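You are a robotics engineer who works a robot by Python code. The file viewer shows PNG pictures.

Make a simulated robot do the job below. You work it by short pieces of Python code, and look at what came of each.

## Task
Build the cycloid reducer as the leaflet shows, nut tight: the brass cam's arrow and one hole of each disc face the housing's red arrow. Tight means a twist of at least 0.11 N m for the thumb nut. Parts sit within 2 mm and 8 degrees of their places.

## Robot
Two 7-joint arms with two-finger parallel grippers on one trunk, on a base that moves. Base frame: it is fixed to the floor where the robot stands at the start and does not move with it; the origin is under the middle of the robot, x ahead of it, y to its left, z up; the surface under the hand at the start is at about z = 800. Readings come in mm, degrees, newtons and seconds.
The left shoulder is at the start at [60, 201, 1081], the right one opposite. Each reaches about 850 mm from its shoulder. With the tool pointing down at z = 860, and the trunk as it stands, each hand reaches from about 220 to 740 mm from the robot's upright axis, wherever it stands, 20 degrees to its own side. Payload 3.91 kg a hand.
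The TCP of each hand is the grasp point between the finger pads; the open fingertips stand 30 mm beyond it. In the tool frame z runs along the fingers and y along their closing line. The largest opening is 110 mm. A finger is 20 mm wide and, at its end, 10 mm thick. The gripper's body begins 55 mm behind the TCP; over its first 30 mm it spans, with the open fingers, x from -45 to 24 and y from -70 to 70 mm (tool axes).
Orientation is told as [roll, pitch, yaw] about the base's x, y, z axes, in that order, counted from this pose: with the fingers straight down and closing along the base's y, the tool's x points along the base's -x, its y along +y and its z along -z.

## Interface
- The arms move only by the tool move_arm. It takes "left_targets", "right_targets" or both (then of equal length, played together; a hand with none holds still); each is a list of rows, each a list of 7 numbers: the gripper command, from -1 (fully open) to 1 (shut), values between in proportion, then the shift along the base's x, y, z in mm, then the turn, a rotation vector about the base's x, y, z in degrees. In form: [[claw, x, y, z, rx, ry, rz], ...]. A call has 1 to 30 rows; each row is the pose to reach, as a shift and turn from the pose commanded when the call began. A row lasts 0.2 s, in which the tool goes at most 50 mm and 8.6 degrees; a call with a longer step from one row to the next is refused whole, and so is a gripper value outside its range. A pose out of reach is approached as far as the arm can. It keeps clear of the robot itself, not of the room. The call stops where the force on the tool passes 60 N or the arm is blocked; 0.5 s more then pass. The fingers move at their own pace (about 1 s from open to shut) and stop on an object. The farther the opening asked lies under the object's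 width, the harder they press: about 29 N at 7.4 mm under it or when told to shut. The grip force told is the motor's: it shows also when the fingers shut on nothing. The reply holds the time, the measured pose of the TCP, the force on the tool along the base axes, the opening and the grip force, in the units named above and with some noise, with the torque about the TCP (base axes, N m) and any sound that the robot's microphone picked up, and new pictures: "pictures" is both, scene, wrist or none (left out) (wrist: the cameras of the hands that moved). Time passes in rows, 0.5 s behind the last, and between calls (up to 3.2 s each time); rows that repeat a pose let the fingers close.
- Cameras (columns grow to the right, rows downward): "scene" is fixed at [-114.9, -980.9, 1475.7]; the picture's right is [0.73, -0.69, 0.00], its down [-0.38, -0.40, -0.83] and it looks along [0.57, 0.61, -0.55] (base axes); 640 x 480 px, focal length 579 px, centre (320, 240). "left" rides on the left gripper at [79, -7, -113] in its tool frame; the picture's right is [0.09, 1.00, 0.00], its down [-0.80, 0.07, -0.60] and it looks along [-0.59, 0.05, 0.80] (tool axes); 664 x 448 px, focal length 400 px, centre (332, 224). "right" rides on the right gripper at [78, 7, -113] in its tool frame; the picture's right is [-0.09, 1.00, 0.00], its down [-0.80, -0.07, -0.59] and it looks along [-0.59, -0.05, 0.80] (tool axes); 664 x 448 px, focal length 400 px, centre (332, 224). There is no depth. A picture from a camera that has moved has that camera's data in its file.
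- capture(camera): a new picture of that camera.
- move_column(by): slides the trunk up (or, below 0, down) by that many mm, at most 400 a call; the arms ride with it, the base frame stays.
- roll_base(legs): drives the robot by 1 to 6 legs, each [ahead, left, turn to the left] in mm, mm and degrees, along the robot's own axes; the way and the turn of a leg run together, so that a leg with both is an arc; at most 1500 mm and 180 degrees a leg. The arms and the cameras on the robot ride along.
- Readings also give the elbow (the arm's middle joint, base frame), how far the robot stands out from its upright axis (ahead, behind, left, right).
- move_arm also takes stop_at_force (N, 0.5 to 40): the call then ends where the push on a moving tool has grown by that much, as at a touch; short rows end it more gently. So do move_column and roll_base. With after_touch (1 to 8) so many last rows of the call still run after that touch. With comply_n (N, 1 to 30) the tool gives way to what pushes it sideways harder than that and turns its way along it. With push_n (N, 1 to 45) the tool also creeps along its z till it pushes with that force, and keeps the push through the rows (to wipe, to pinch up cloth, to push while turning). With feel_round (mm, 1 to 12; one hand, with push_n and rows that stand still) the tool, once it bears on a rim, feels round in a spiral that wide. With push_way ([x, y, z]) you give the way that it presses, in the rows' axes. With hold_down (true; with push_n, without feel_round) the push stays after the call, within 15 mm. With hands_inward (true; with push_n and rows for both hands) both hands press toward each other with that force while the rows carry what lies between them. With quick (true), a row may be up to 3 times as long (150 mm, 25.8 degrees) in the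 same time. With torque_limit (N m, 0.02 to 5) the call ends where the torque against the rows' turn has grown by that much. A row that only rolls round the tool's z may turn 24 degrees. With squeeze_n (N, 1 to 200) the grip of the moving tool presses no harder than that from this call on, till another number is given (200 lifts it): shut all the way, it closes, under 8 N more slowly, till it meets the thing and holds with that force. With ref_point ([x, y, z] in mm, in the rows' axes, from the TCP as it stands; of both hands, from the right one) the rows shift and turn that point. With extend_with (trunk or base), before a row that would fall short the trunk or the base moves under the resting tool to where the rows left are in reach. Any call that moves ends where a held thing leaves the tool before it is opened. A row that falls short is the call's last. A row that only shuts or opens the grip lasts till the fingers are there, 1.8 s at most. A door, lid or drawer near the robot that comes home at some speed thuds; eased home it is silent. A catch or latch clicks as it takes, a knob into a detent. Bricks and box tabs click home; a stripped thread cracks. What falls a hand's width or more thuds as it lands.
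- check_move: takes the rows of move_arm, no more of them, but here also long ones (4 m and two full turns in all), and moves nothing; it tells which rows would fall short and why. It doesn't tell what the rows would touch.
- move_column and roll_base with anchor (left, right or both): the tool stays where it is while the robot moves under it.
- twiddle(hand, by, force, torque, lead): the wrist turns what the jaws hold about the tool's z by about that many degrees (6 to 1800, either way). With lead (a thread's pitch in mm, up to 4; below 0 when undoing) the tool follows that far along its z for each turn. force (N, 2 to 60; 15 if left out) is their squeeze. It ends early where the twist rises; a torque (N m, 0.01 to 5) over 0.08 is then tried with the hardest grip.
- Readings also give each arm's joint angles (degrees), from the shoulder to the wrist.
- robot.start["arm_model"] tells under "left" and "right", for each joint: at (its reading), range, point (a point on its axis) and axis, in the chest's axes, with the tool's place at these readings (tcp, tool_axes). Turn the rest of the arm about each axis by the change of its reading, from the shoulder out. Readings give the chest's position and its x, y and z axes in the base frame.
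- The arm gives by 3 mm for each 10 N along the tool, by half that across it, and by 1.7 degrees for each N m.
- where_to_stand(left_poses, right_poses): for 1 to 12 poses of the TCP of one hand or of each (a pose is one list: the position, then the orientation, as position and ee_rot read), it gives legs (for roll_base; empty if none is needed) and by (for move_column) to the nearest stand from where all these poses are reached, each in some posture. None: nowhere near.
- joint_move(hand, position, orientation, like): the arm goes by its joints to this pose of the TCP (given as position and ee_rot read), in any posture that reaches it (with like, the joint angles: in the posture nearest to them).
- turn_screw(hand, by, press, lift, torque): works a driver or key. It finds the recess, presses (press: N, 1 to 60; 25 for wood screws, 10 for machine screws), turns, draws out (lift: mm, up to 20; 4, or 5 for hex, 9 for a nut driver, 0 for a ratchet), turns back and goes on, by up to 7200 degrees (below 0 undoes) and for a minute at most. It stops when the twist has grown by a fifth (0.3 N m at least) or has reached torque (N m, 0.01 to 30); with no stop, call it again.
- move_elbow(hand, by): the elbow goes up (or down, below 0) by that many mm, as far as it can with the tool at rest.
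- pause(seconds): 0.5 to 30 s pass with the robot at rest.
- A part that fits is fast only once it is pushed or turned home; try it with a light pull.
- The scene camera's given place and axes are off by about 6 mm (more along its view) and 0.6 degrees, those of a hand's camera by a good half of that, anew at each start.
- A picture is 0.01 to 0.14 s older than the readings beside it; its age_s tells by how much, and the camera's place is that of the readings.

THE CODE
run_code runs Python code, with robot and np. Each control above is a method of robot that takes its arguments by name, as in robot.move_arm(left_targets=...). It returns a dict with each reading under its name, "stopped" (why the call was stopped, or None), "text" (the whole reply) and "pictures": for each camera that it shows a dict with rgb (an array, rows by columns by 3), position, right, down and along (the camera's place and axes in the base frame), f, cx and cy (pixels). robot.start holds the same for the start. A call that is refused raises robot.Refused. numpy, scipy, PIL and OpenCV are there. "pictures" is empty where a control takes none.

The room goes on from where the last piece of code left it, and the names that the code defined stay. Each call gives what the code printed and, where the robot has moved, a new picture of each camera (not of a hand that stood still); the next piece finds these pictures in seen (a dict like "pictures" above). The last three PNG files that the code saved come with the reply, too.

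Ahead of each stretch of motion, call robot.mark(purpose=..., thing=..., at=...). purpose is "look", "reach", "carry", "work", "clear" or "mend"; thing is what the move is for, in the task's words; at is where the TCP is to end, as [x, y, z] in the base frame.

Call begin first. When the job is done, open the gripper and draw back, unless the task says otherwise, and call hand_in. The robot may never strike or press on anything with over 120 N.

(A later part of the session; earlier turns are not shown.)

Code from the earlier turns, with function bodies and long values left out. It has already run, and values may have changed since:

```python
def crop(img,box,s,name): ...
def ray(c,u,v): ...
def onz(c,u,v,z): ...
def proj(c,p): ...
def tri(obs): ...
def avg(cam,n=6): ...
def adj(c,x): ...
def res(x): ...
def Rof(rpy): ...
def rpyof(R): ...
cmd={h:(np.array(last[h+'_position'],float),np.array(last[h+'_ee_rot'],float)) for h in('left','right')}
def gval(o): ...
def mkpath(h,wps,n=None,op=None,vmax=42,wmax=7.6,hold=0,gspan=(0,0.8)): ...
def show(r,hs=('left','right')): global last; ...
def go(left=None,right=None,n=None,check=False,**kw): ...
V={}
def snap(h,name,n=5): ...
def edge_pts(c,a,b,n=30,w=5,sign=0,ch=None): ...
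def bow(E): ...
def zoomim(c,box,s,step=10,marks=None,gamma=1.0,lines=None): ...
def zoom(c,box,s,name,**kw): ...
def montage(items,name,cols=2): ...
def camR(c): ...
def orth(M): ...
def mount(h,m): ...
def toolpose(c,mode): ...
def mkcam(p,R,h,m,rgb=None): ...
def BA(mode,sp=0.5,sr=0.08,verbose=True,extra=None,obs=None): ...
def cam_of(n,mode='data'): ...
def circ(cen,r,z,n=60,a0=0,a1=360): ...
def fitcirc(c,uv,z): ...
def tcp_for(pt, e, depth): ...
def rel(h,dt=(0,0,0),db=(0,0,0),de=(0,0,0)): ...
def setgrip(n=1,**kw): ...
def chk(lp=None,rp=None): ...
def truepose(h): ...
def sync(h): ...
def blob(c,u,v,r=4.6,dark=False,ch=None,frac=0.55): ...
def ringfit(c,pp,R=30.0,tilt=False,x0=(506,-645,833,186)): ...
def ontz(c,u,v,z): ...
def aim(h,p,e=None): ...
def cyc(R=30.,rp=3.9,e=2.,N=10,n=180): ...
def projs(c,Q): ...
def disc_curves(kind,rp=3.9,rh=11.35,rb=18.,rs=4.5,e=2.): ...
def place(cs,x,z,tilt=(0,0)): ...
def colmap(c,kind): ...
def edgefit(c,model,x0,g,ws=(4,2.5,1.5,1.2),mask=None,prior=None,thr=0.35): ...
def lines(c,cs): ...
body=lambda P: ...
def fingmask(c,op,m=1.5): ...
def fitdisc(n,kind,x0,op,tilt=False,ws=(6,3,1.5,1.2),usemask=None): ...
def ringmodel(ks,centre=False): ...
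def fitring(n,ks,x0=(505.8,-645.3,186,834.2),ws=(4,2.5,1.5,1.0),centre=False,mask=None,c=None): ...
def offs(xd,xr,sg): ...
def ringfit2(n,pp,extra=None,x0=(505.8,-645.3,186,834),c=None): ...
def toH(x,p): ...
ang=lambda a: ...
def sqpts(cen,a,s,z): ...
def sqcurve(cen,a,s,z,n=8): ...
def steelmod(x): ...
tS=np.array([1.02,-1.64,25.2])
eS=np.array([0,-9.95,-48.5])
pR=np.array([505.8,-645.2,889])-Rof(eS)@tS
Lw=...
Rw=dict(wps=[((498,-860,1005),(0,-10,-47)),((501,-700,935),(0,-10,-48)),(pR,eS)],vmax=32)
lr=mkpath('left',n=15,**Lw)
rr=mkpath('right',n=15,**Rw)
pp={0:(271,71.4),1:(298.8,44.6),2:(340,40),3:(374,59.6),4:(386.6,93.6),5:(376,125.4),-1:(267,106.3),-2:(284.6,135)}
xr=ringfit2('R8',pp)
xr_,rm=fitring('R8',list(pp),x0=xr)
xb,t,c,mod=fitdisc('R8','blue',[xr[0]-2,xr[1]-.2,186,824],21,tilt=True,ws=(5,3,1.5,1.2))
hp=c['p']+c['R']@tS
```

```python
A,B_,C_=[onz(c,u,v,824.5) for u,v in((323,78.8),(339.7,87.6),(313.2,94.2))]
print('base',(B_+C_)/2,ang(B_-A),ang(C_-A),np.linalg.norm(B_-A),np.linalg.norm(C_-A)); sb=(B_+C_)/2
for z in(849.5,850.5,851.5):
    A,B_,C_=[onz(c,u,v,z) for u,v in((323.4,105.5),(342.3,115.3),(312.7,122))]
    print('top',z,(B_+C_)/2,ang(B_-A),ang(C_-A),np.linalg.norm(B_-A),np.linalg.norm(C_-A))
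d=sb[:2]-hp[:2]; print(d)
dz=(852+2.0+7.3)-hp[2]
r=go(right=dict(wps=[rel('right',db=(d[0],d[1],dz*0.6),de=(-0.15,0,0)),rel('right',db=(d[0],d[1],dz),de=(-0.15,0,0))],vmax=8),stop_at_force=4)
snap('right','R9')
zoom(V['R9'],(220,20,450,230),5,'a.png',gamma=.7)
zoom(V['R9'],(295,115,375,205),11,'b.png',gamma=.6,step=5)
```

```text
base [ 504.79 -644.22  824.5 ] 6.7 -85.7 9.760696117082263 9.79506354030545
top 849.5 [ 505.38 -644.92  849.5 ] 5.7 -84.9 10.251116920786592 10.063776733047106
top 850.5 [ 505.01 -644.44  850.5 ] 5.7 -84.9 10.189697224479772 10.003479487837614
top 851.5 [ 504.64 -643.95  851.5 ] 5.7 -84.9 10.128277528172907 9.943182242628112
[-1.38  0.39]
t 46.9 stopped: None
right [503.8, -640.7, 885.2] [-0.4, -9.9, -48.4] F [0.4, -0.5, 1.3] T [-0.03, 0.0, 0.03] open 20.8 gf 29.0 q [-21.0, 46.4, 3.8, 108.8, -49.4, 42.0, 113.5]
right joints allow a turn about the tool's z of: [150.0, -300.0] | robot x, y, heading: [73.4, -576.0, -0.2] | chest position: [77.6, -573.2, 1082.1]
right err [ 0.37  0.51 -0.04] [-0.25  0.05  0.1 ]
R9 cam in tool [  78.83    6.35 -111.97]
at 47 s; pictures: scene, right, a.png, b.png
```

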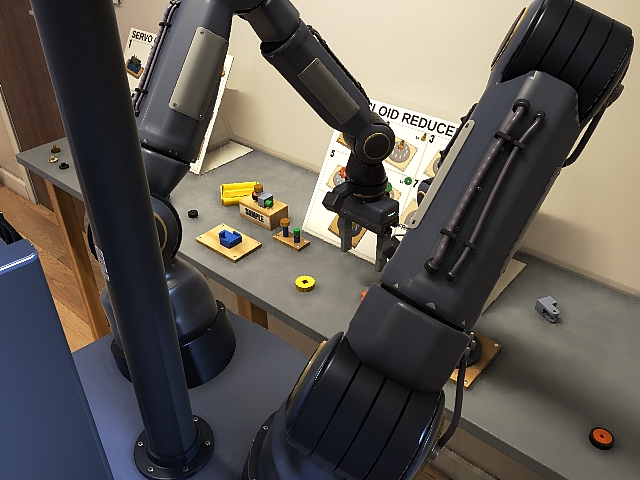

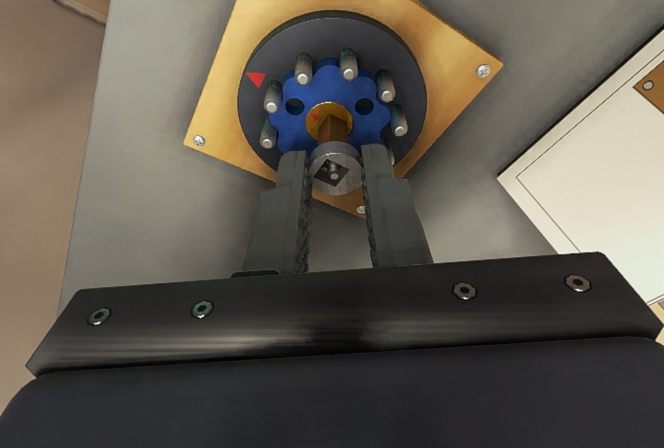

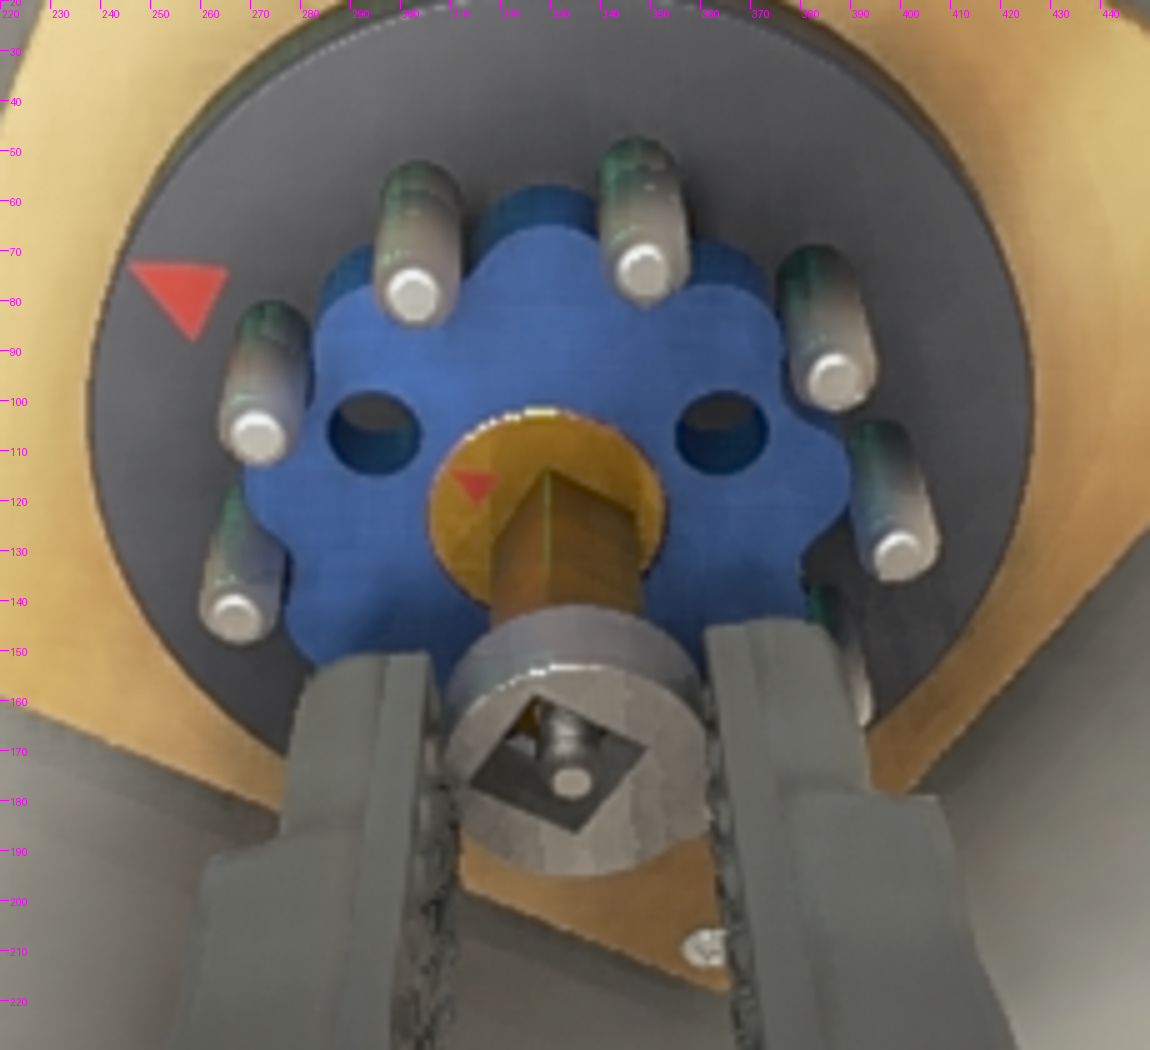

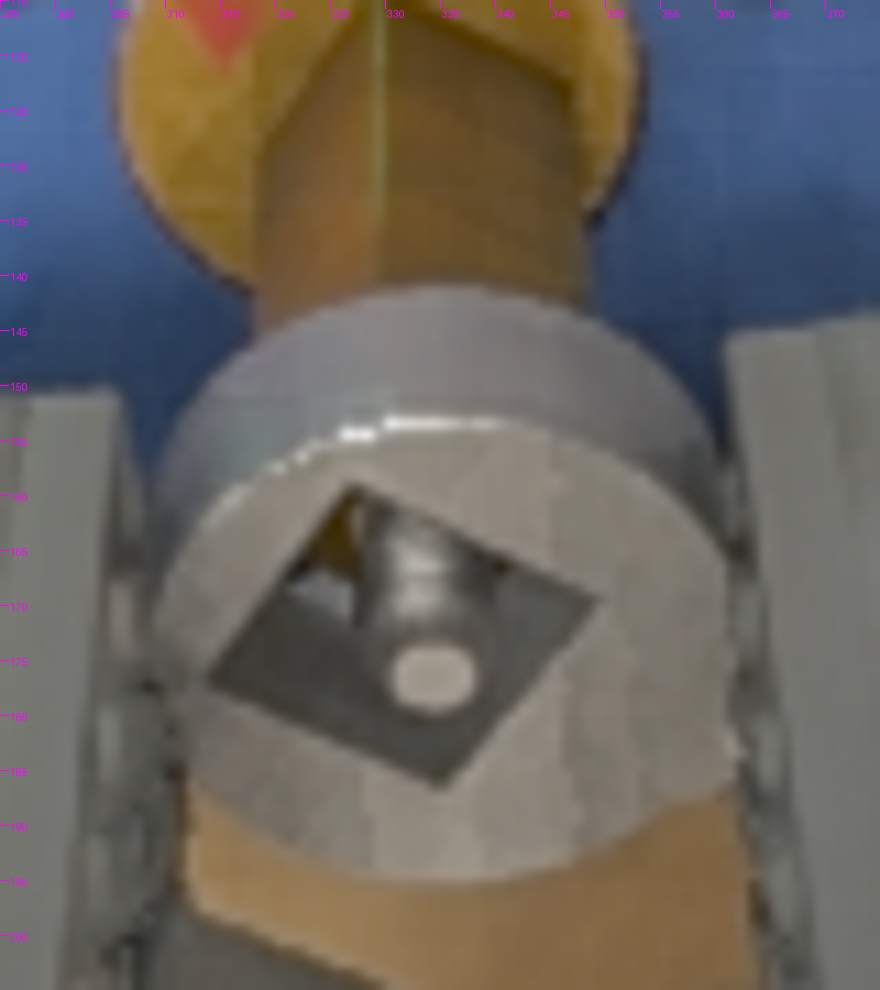

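```python
pp={0:(271.6,107),1:(302.6,78.6),2:(349,74),3:(387,95),4:(399.6,130.6),-1:(267.3,143)}
xr=ringfit2('R9',pp)
xr2=ringfit2('R9',pp,[((0,0,27.3),(334.3,176.4))])
xb,t,c,mod=fitdisc('R9','blue',[xr[0]-2,xr[1]-.2,186,824],21,tilt=False,ws=(5,3,1.5,1.2),usemask=lambda P:P[:,1]<140); offs(xb,xr,1)
hp=c['p']+c['R']@tS; print('hole top',hp,'via pixels',onz(c,331.6,172.9,hp[2]))
A,B_,C_=[onz(c,u,v,xb[3]) for u,v in((329.6,113.4),(347.5,122.7),(318.2,129))]
print('base',(B_+C_)/2,ang(B_-A),ang(C_-A)); sb=(B_+C_)/2
for dz in(27,27.5,28): print('pin tip',dz,onz(c,334.3,176.4,xr[3]+dz))
print('shifts',sb[:2]-hp[:2],xr[:2]-hp[:2],xr2[:2]-hp[:2])
```

```text
R9 ring [ 505.33 -644.11  186.13  832.73] res [-0.1 -0.1  0.2  0.2 -0.  -0.1 -0.1  0.3  0.2 -0.3 -0.1 -0. ] in tool [ 5.09 -0.41 51.27]
R9 ring [ 505.22 -643.96  186.14  833.16] res [-0.2  0.1  0.1  0.2  0.  -0.   0.   0.4  0.4 -0.1 -0.2  0.2 -0.1 -0.7] in tool [ 5.2  -0.39 50.81]
R9 blue [ 504.01 -644.57  185.92  823.2 ] rms 0.29 154 in tool [ 7.25 -1.65 60.57] rel yaw 234.34
need shift [-0.67  0.24] turn 0.22 disc top over pin tops -9.53
hole top [ 504.18 -644.49  859.12] via pixels [ 504.17 -644.25  859.12]
base [ 505.72 -644.38  823.2 ] 5.6 -87.0
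pin tip 27 [ 505.83 -644.67  859.73]
pin tip 27.5 [ 505.57 -644.35  860.23]
pin tip 28 [ 505.32 -644.03  860.73]
shifts [1.53 0.11] [1.14 0.38] [1.03 0.53]
at 47 s; pictures: none, as the robot has not moved
```

```python
r=go(right=dict(wps=[rel('right',db=(1.3,0.1,-0.5)),rel('right',db=(1.3,0.1,-6)),rel('right',db=(1.3,0.1,-31))],vmax=2.5),stop_at_force=5)
print(truepose('right'))
snap('right','R10')
zoom(V['R10'],(220,30,450,240),5,'a.png',gamma=.7)
```

```text
t 48.4 stopped: stopped in row 5 (right hand): the force on the tool changed by as much as was asked; the commanded pose now lies on the row's line, as far along as the tool got
right [504.9, -640.6, 884.6] [-0.4, -9.9, -48.4] F [-0.4, 0.6, 0.1] T [-0.06, -0.01, 0.0] open 20.8 gf 29.0 q [-21.0, 46.6, 3.7, 108.4, -49.3, 42.0, 113.2]
right joints allow a turn about the tool's z of: [150.0, -300.0] | robot x, y, heading: [73.5, -576.0, -0.2] | chest position: [77.5, -573.2, 1082.0] | stopped in row 5 (right hand): the force on the tool changed by as much as was asked; the commanded pose now lies on the row's line, as far along as the tool got
right err [0. 0. 0.] [0. 0. 0.]
(array([ 506.23, -640.35,  884.29]), array([ -0.39,  -9.89, -48.34]))
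R10 cam in tool [  77.75    8.04 -112.6 ]
at 48 s; pictures: scene, a.png
```

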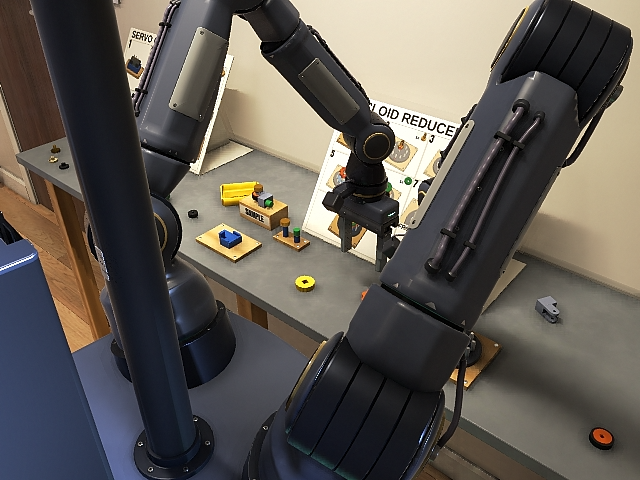

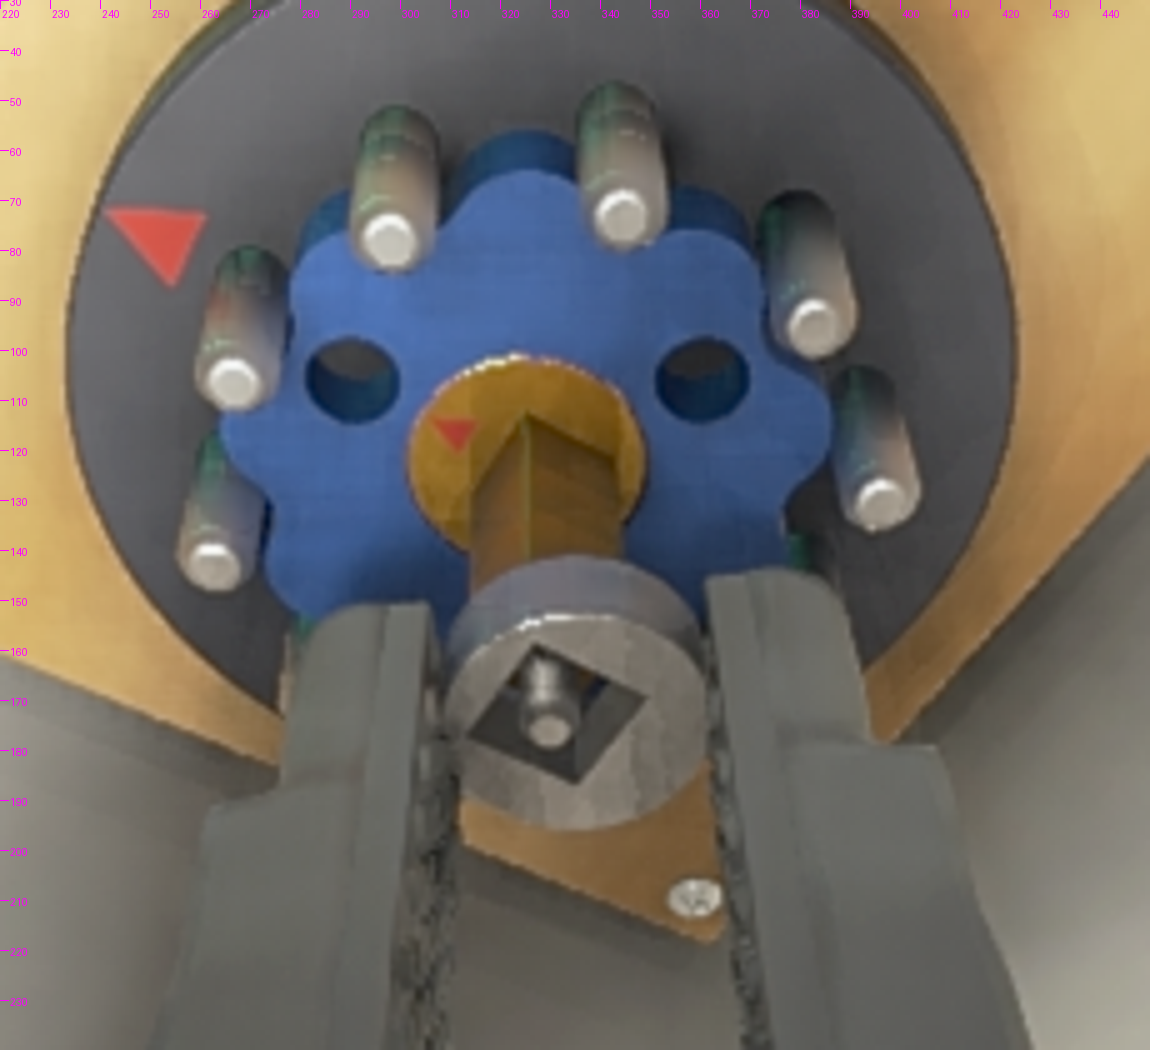

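```python
pp={0:(266.6,106.4),1:(297.8,78),2:(344.4,73),3:(382.6,94.4),4:(395.8,130.4),-1:(262.6,143)}
xr=ringfit2('R10',pp)
xr2=ringfit2('R10',pp,[((0,0,27.3),(329.7,175.9))])
xb,t,c,mod=fitdisc('R10','blue',[xr[0]-2,xr[1]-.2,186,824],21,tilt=False,ws=(5,3,1.5,1.2),usemask=lambda P:P[:,1]<140); offs(xb,xr,1)
hp=c['p']+c['R']@tS; hp=onz(c,331.6,172.9,hp[2]); print('hole top',hp)
A,B_,C_=[onz(c,u,v,xb[3]) for u,v in((325.4,112.5),(343.3,122),(314,128.2))]
print('base',(B_+C_)/2,ang(B_-A),ang(C_-A)); sb=(B_+C_)/2
for dz in(27,27.5,28): print('pin tip',dz,onz(c,329.7,175.9,xr[3]+dz))
print('shifts',sb[:2]-hp[:2],xr[:2]-hp[:2],xr2[:2]-hp[:2],'hole top over ring',hp[2]-xr[3])
zoom(c,(295,100,375,205),10,'b.png',gamma=.6,step=5,lines=[projs(c,sqpts(hp[:2],5,10,z)[[0,1,2,3,0]]) for z in(xb[3],hp[2]-7.3)])
```

```text
R10 ring [ 506.17 -644.18  186.23  833.88] res [-0.1  0.  -0.1  0.  -0.1  0.1  0.1  0.3  0.2 -0.3 -0.  -0.2] in tool [ 5.87 -2.24 50.16]
R10 ring [ 506.15 -644.09  186.26  834.07] res [-0.1  0.1 -0.1  0.1 -0.1  0.2  0.2  0.3  0.4 -0.3 -0.  -0.1 -0.3 -0.3] in tool [ 5.92 -2.2  49.95]
R10 blue [ 504.9  -644.62  186.07  824.14] rms 0.28 151 in tool [ 8.05 -3.41 59.67] rel yaw 234.4
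need shift [-0.72  0.22] turn 0.17 disc top over pin tops -9.74
hole top [ 507.06 -643.8   859.3 ]
base [ 506.43 -644.4   824.14] 5.2 -87.1
pin tip 27 [ 506.58 -644.46  860.88]
pin tip 27.5 [ 506.33 -644.14  861.38]
pin tip 28 [ 506.08 -643.81  861.88]
shifts [-0.63 -0.6 ] [-0.89 -0.38] [-0.92 -0.3 ] hole top over ring 25.42006413157469
at 48 s; pictures: b.png
```

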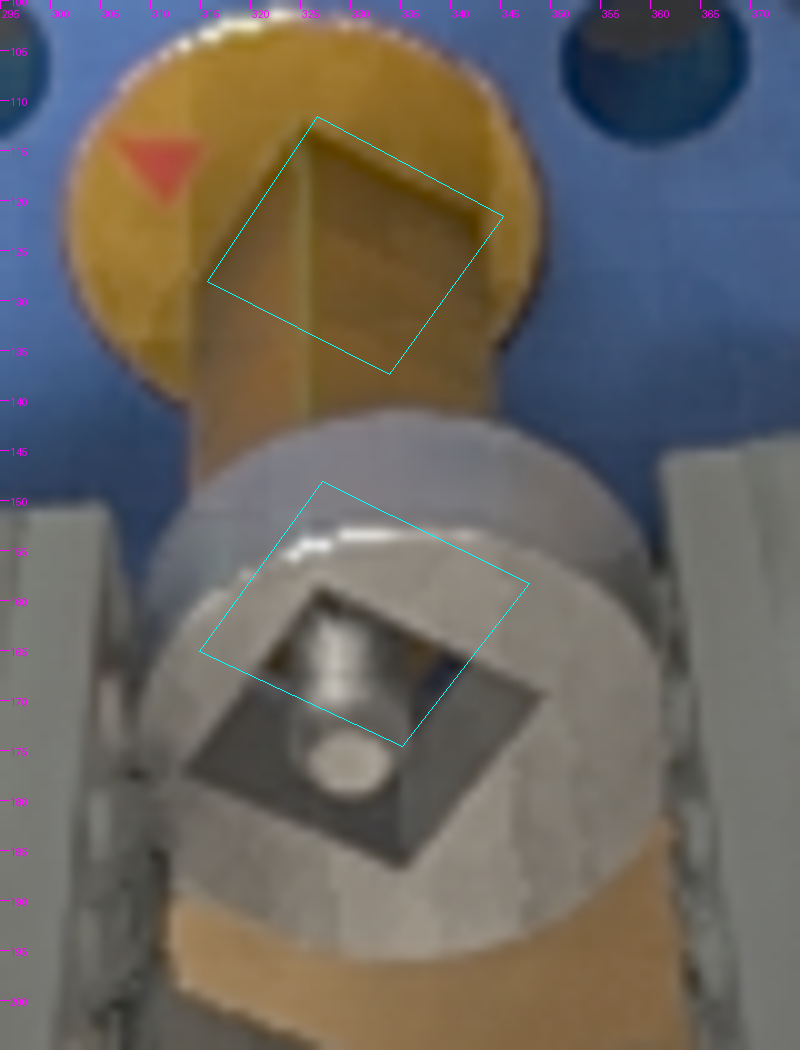

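```python
r=go(right=dict(wps=[rel('right',db=(-0.7,-0.45,0.0)),rel('right',db=(-0.7,-0.45,-4)),rel('right',db=(-0.7,-0.45,-30))],vmax=2.0),stop_at_force=5)
print(truepose('right'))
snap('right','R11')
zoom(V['R11'],(220,30,450,240),5,'a.png',gamma=.7)
```

```text
t 49.8 stopped: stopped in row 5 (right hand): the force on the tool changed by as much as was asked; the commanded pose now lies on the row's line, as far along as the tool got
right [504.4, -641.0, 882.7] [-0.3, -9.9, -48.4] F [0.4, -0.2, 0.3] T [-0.03, 0.02, 0.02] open 20.8 gf 29.2 q [-21.1, 46.8, 3.4, 108.6, -49.5, 41.7, 113.5]
right joints allow a turn about the tool's z of: [150.0, -300.0] | robot x, y, heading: [73.5, -576.0, -0.2] | chest position: [77.5, -573.2, 1082.1] | stopped in row 5 (right hand): the force on the tool changed by as much as was asked; the commanded pose now lies on the row's line, as far along as the tool got
right err [0. 0. 0.] [0. 0. 0.]
(array([ 503.9 , -640.26,  883.08]), array([ -0.42,  -9.82, -48.49]))
R11 cam in tool [  79.03    7.5  -113.62]
at 50 s; pictures: scene, a.png
```

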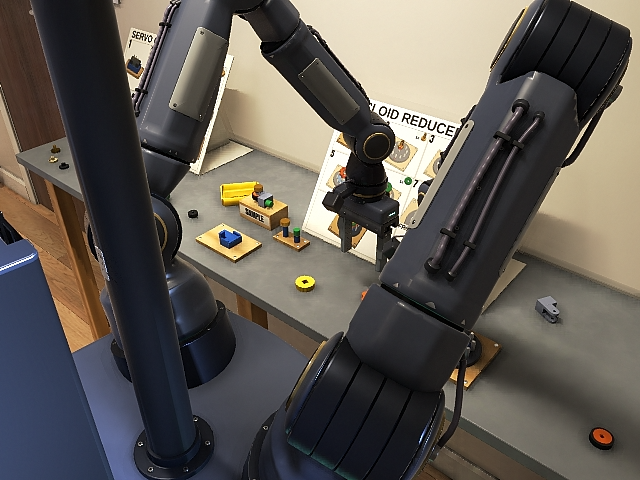

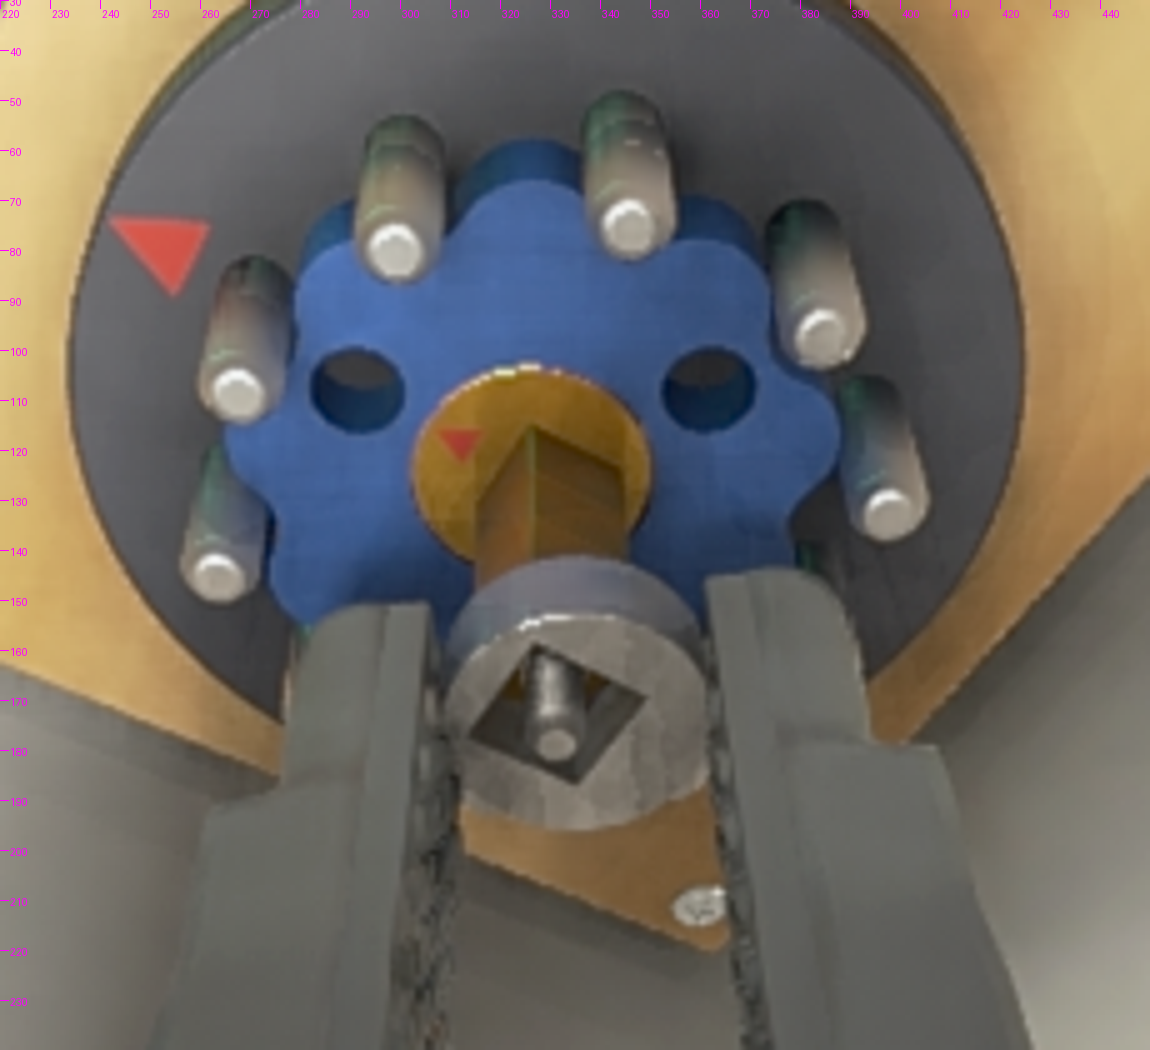

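```python
pp={0:(267.4,108.6),1:(299,80),2:(345.6,75),3:(384.2,96.6),4:(397.4,132.6),-1:(263.2,145.2)}
xr=ringfit2('R11',pp)
xr2=ringfit2('R11',pp,[((0,0,27.3),(331.2,178.3))])
xb,t,c,mod=fitdisc('R11','blue',[xr[0]-2,xr[1]-.2,186,824],21,tilt=False,ws=(5,3,1.5,1.2),usemask=lambda P:P[:,1]<140); offs(xb,xr,1)
hp=c['p']+c['R']@tS; hp=onz(c,331.5,172.8,hp[2]); print('hole top',hp)
A,B_,C_=[onz(c,u,v,xb[3]) for u,v in((326.5,114.6),(344.6,124),(315,130.4))]
print('base',(B_+C_)/2,ang(B_-A),ang(C_-A)); sb=(B_+C_)/2
for dz in(27,27.5,28): print('pin tip',dz,onz(c,331.2,178.3,xr[3]+dz))
print('shifts',sb[:2]-hp[:2],xr[:2]-hp[:2],xr2[:2]-hp[:2],'hole top over ring',hp[2]-xr[3])
T=[onz(c,u,v,hp[2]) for u,v in [(327,158.6),(349.6,169.4),(335.3,186.8),(313.4,176.7)]]
print([ang(T[(i+1)%4]-T[i]) for i in range(4)],[round(np.linalg.norm(T[(i+1)%4]-T[i]),2) for i in range(4)])
zoom(c,(295,100,375,205),10,'b.png',gamma=.6,step=5,lines=[projs(c,sqpts(hp[:2],5,10,z)[[0,1,2,3,0]]) for z in(xb[3],hp[2]-7.3)])
```

```text
R11 ring [ 504.19 -643.82  186.07  834.35] res [-0.1 -0.  -0.2  0.1  0.1  0.2  0.1  0.3  0.2 -0.3  0.1 -0.2] in tool [ 5.5  -1.78 48.52]
R11 ring [ 504.21 -643.76  186.12  834.41] res [-0.   0.  -0.2  0.1  0.1  0.2  0.2  0.2  0.3 -0.3  0.2 -0.1 -0.5 -0.1] in tool [ 5.52 -1.73 48.45]
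R11 blue [ 502.94 -644.24  185.91  824.54] rms 0.3 148 in tool [ 7.68 -2.93 58.1 ] rel yaw 234.4
need shift [-0.74  0.21] turn 0.15 disc top over pin tops -9.8
hole top [ 504.64 -643.68  858.09]
base [ 504.5  -644.06  824.54] 5.5 -87.2
pin tip 27 [ 504.6  -643.91  861.35]
pin tip 27.5 [ 504.35 -643.58  861.85]
pin tip 28 [ 504.1  -643.24  862.35]
shifts [-0.14 -0.38] [-0.45 -0.14] [-0.42 -0.08] hole top over ring 23.742719178550033
[5.1, -85.6, -175.4, 94.4] [np.float64(10.52), np.float64(10.73), np.float64(10.51), np.float64(10.62)]
at 50 s; pictures: b.png
```

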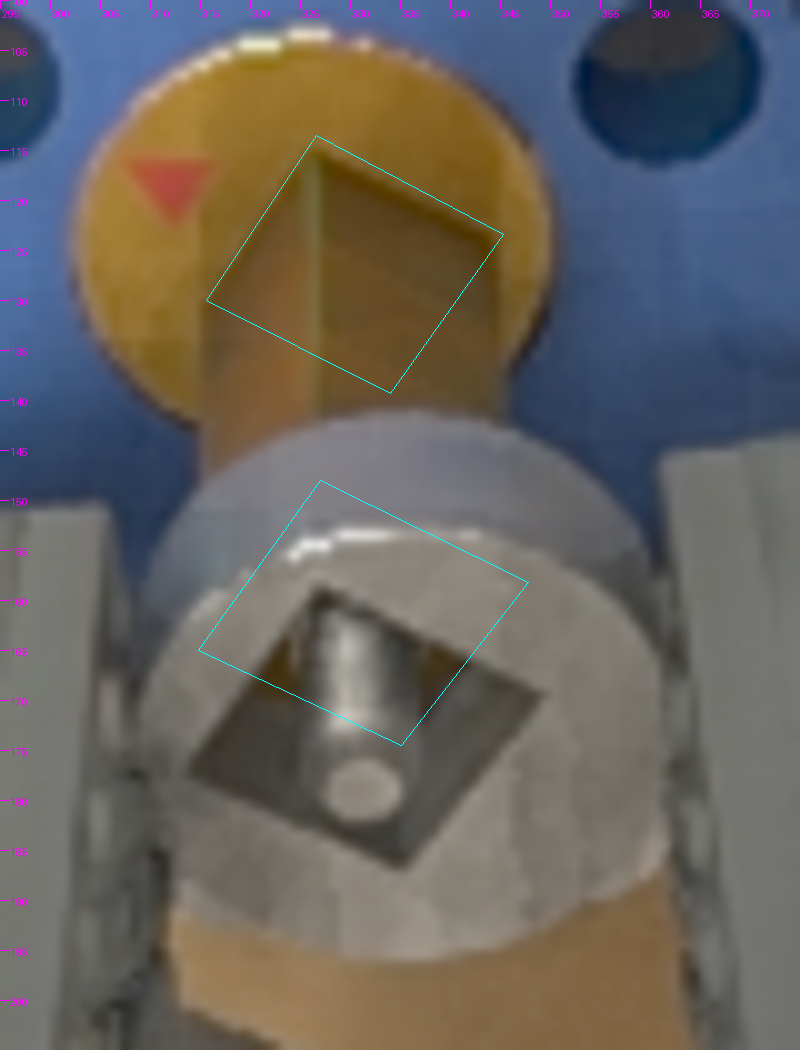

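```python
r=go(right=dict(wps=[rel('right',db=(-0.3,-0.35,0.0)),rel('right',db=(-0.3,-0.35,-3)),rel('right',db=(-0.3,-0.35,-28.5))],vmax=2.0),stop_at_force=5)
print(truepose('right'))
snap('right','R12')
zoom(V['R12'],(220,30,450,240),5,'a.png',gamma=.7)
```

```text
t 51.2 stopped: stopped in row 5 (right hand): the force on the tool changed by as much as was asked; the commanded pose now lies on the row's line, as far along as the tool got
right [504.0, -641.4, 882.2] [-0.4, -9.8, -48.4] F [-0.7, 0.1, 0.2] T [0.01, 0.01, 0.0] open 20.5 gf 28.8 q [-21.1, 46.8, 3.3, 108.7, -49.5, 41.5, 113.4]
right joints allow a turn about the tool's z of: [150.0, -300.0] | robot x, y, heading: [73.4, -576.0, -0.2] | chest position: [77.5, -573.2, 1082.0] | stopped in row 5 (right hand): the force on the tool changed by as much as was asked; the commanded pose now lies on the row's line, as far along as the tool got
right err [0. 0. 0.] [0. 0. 0.]
(array([ 503.43, -640.63,  882.52]), array([ -0.44,  -9.78, -48.48]))
R12 cam in tool [  79.23    7.31 -113.5 ]
at 51 s; pictures: scene, a.png
```

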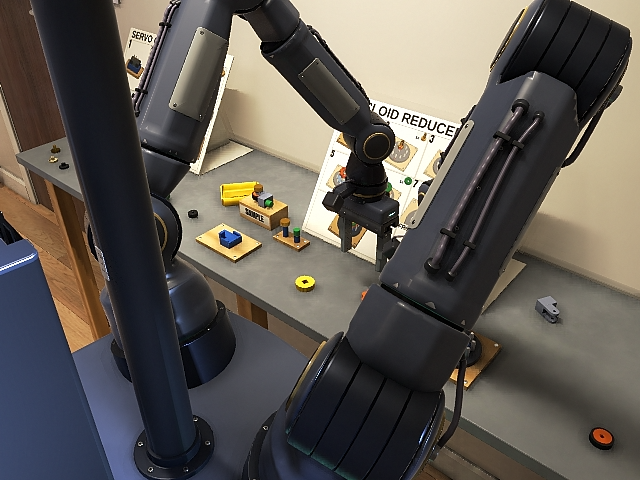

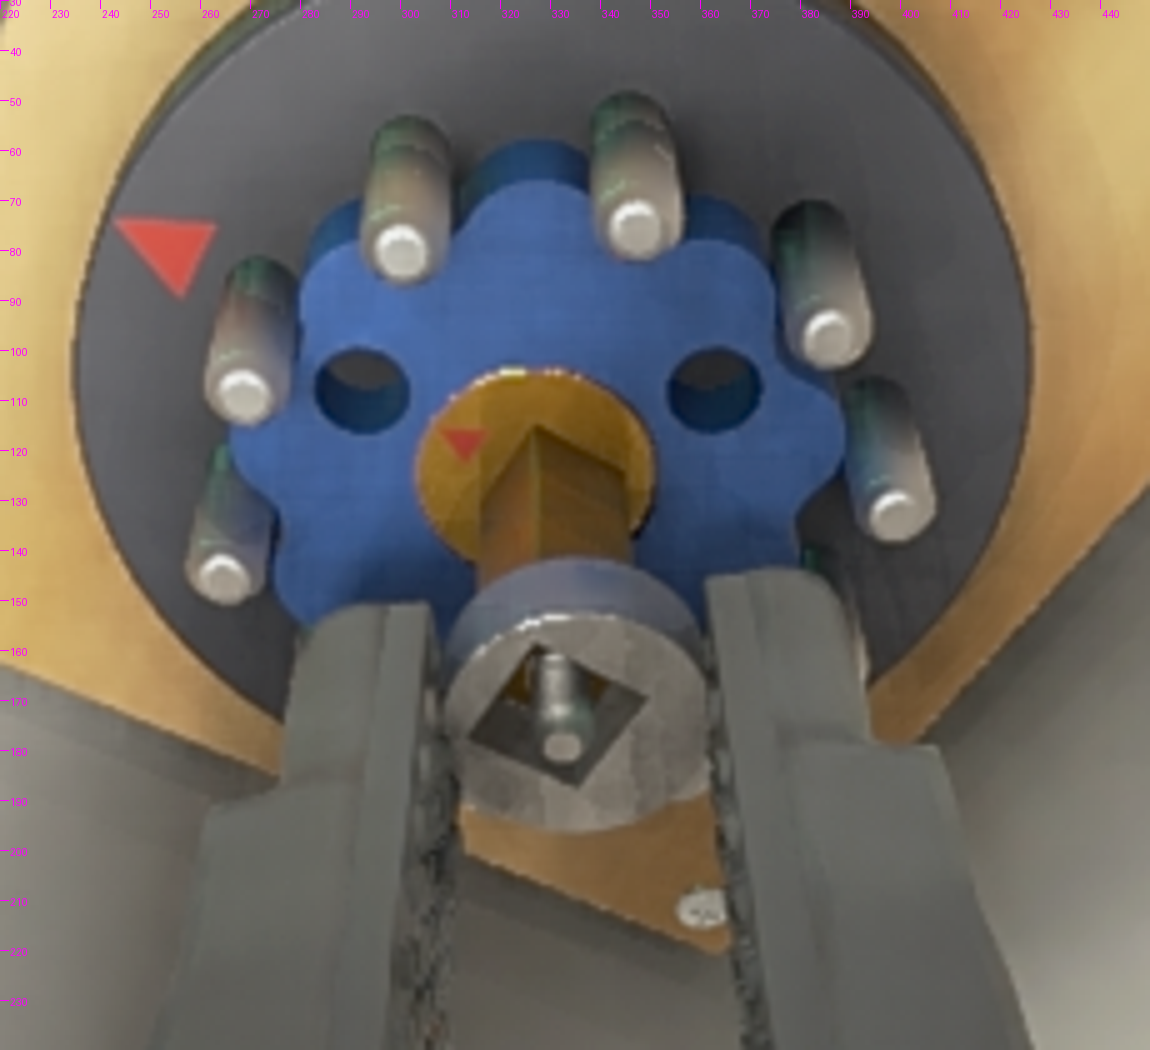

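```python
montage([(V[n],(300,125,370,205),8,dict(gamma=.6,step=5)) for n in('R9','R10','R11','R12')],'a.png')
```

```text
at 51 s; pictures: a.png
```

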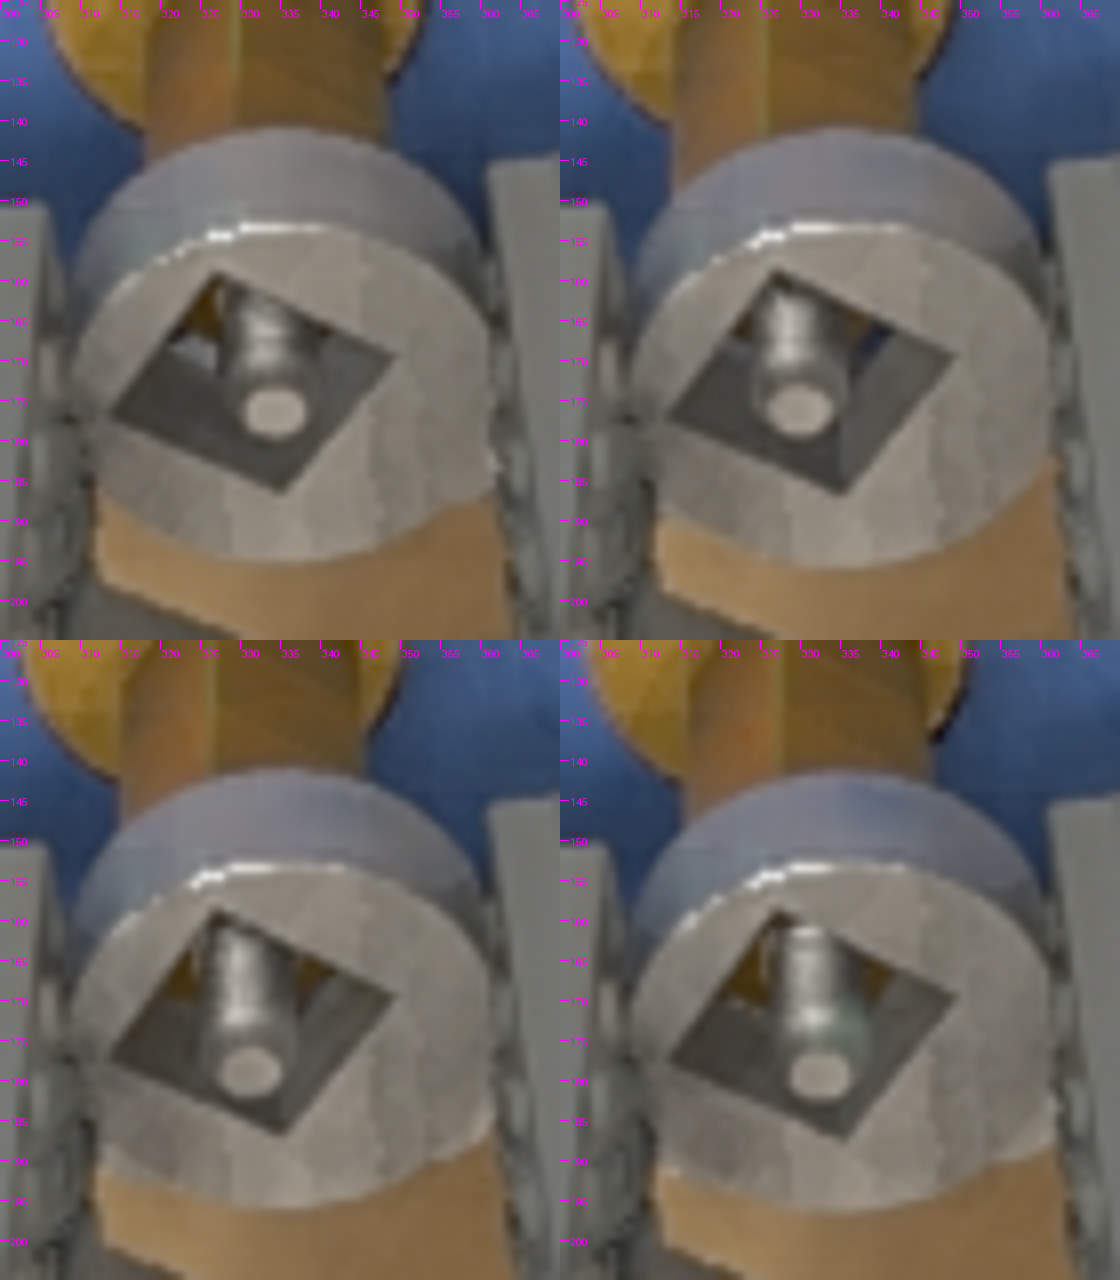

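```python
snap('right','R12b',n=16)
def stretch(n,box,lo=20,hi=150):
    g=np.clip((V[n]['rgb'].astype(float)-lo)/(hi-lo),0,1)**.7*255; return g.astype(np.uint8)
montage([(stretch(n,None,10,120),(311,153,351,189),16,dict(step=5)) for n in('R9','R10','R11','R12b')],'a.png')
```

```text
R12b cam in tool [  79.23    7.31 -113.5 ]
at 51 s; pictures: a.png
```

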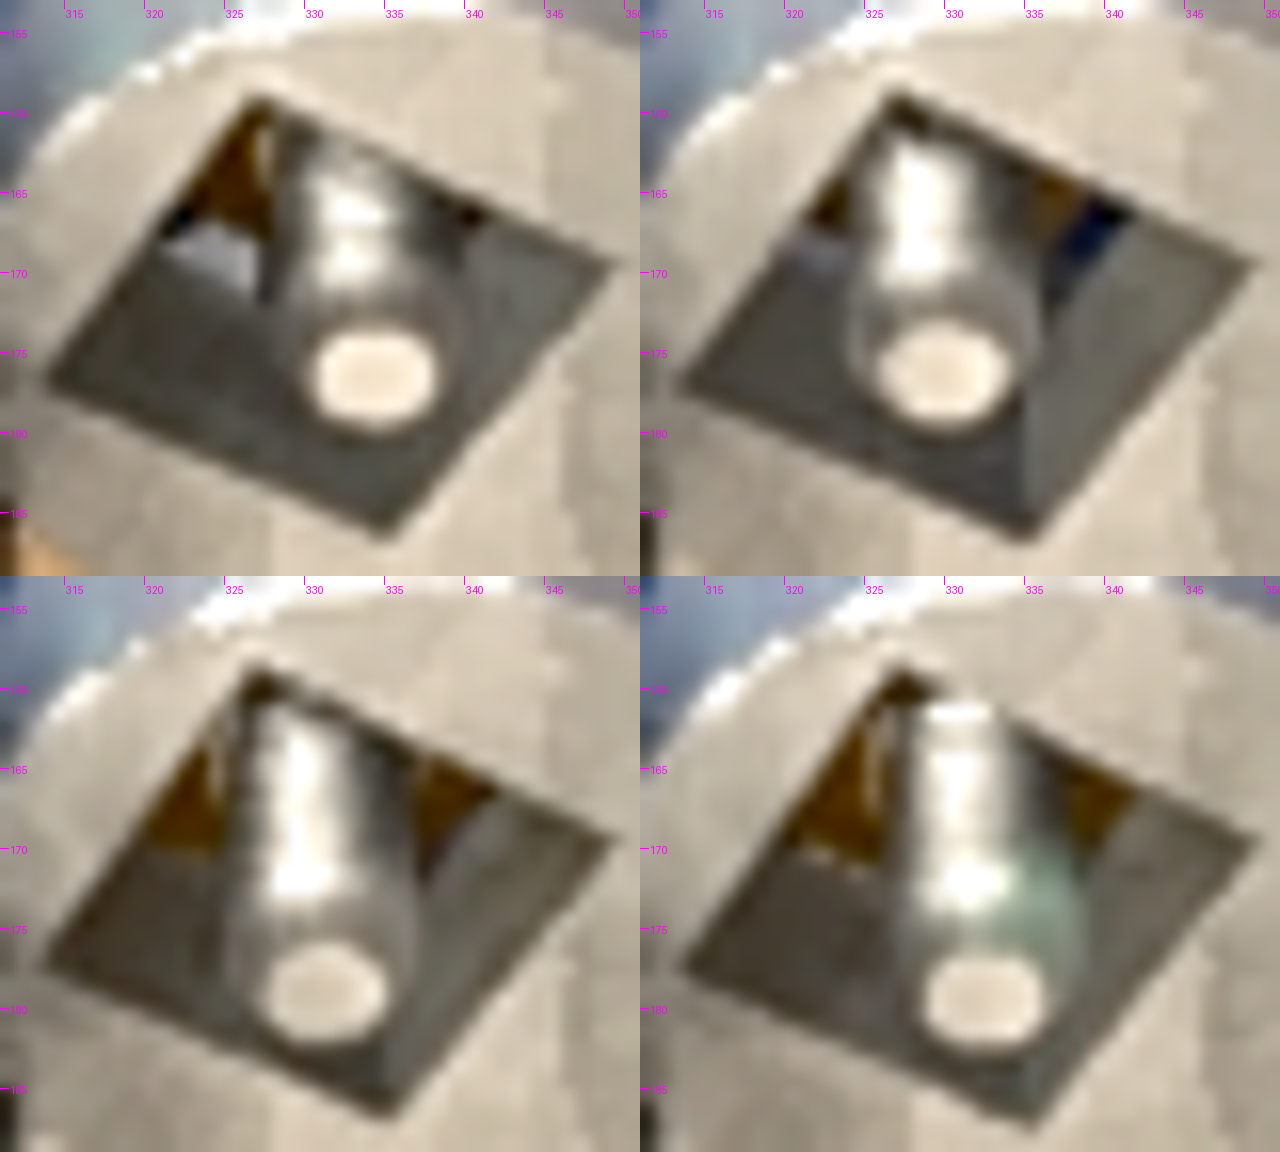

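```python
r=go(right=dict(wps=[rel('right',db=(0.4,-0.6,0.0)),rel('right',db=(0.4,-0.6,-3)),rel('right',db=(0.4,-0.6,-28.5))],vmax=2.0),stop_at_force=5)
print(truepose('right'))
snap('right','R13')
zoom(V['R13'],(220,30,450,240),5,'a.png',gamma=.7)
```

```text
t 55.6 stopped: stopped in row 18 (right hand): the force on the tool changed by as much as was asked; the commanded pose now lies on the row's line, as far along as the tool got
right [504.8, -642.7, 855.5] [-0.3, -9.8, -48.4] F [-1.0, 0.8, -1.0] T [0.02, -0.02, 0.03] open 20.6 gf 28.4 q [-21.5, 50.4, 1.0, 108.5, -51.7, 37.7, 115.6]
right joints allow a turn about the tool's z of: [150.0, -300.0] | robot x, y, heading: [73.4, -576.0, -0.2] | chest position: [77.5, -573.0, 1082.0] | stopped in row 18 (right hand): the force on the tool changed by as much as was asked; the commanded pose now lies on the row's line, as far along as the tool got
right err [0. 0. 0.] [0. 0. 0.]
(array([ 504.04, -642.21,  854.98]), array([ -0.37,  -9.77, -48.47]))
R13 cam in tool [  79.27    7.02 -112.67]
at 56 s; pictures: scene, right, a.png
```

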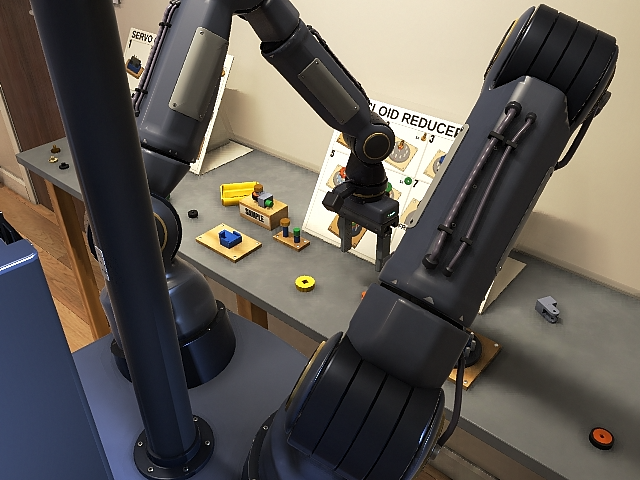

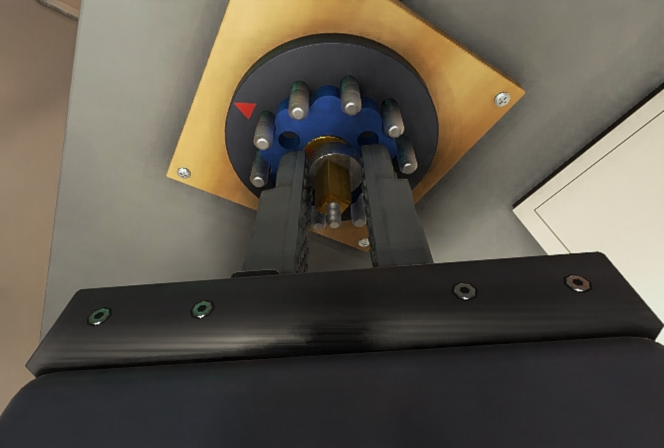

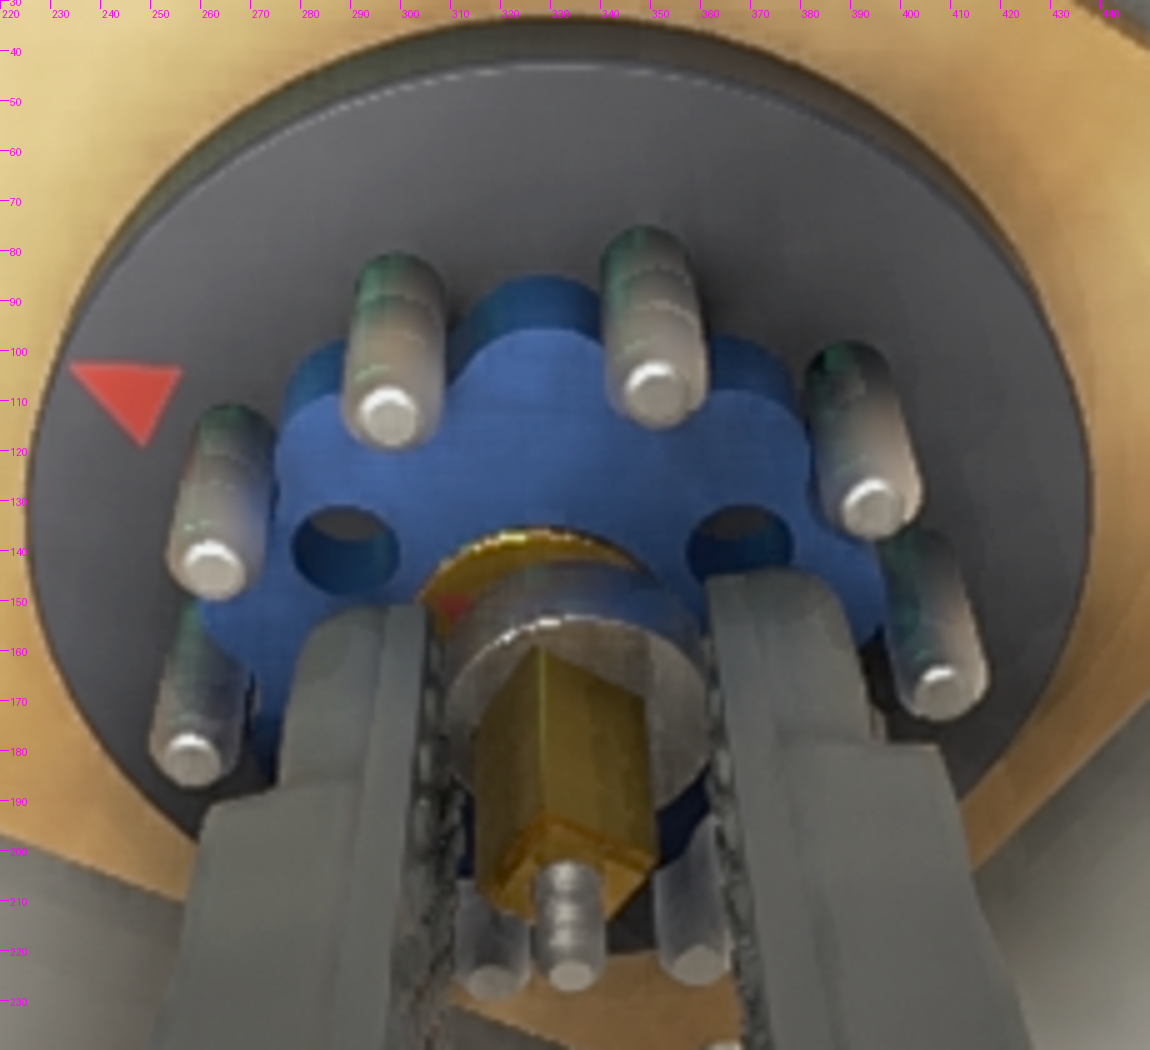

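```python
xo,t,c,mod=fitdisc('L18','orange',[513.8,-473.3,-89.7,806.5],72)
cmd['right']=(np.array([504.3,-642.2,855.3]),np.array([-0.35,-9.8,-48.45]))
p0=cmd['right'][0]
Rw=dict(wps=[(p0+[0,0,45],(-0.3,-9.8,-48.4)),((504,-720,935),(0,-15,5)),((506,-785,897),(0,-35,92))],op=80,gspan=(0.3,0.9),vmax=30)
gp=cmd['left'][0]+c['R']@(t-np.array([0,0.75,27.0]))
print(gp)
Lw=dict(wps=[(gp+[0,0,25],(0,0,0.4)),(gp,(0,0,0.4))],op=66)
go(left=Lw,right=Rw,check=True)
```

```text
L18 orange [ 513.99 -473.68  -89.67  808.19] rms 0.26 263 in tool [ -1.   -36.01  97.26] rel yaw -90.05
[ 512.95 -474.22  834.98]
27 rows every row is in reach
at 56 s; pictures: scene
```

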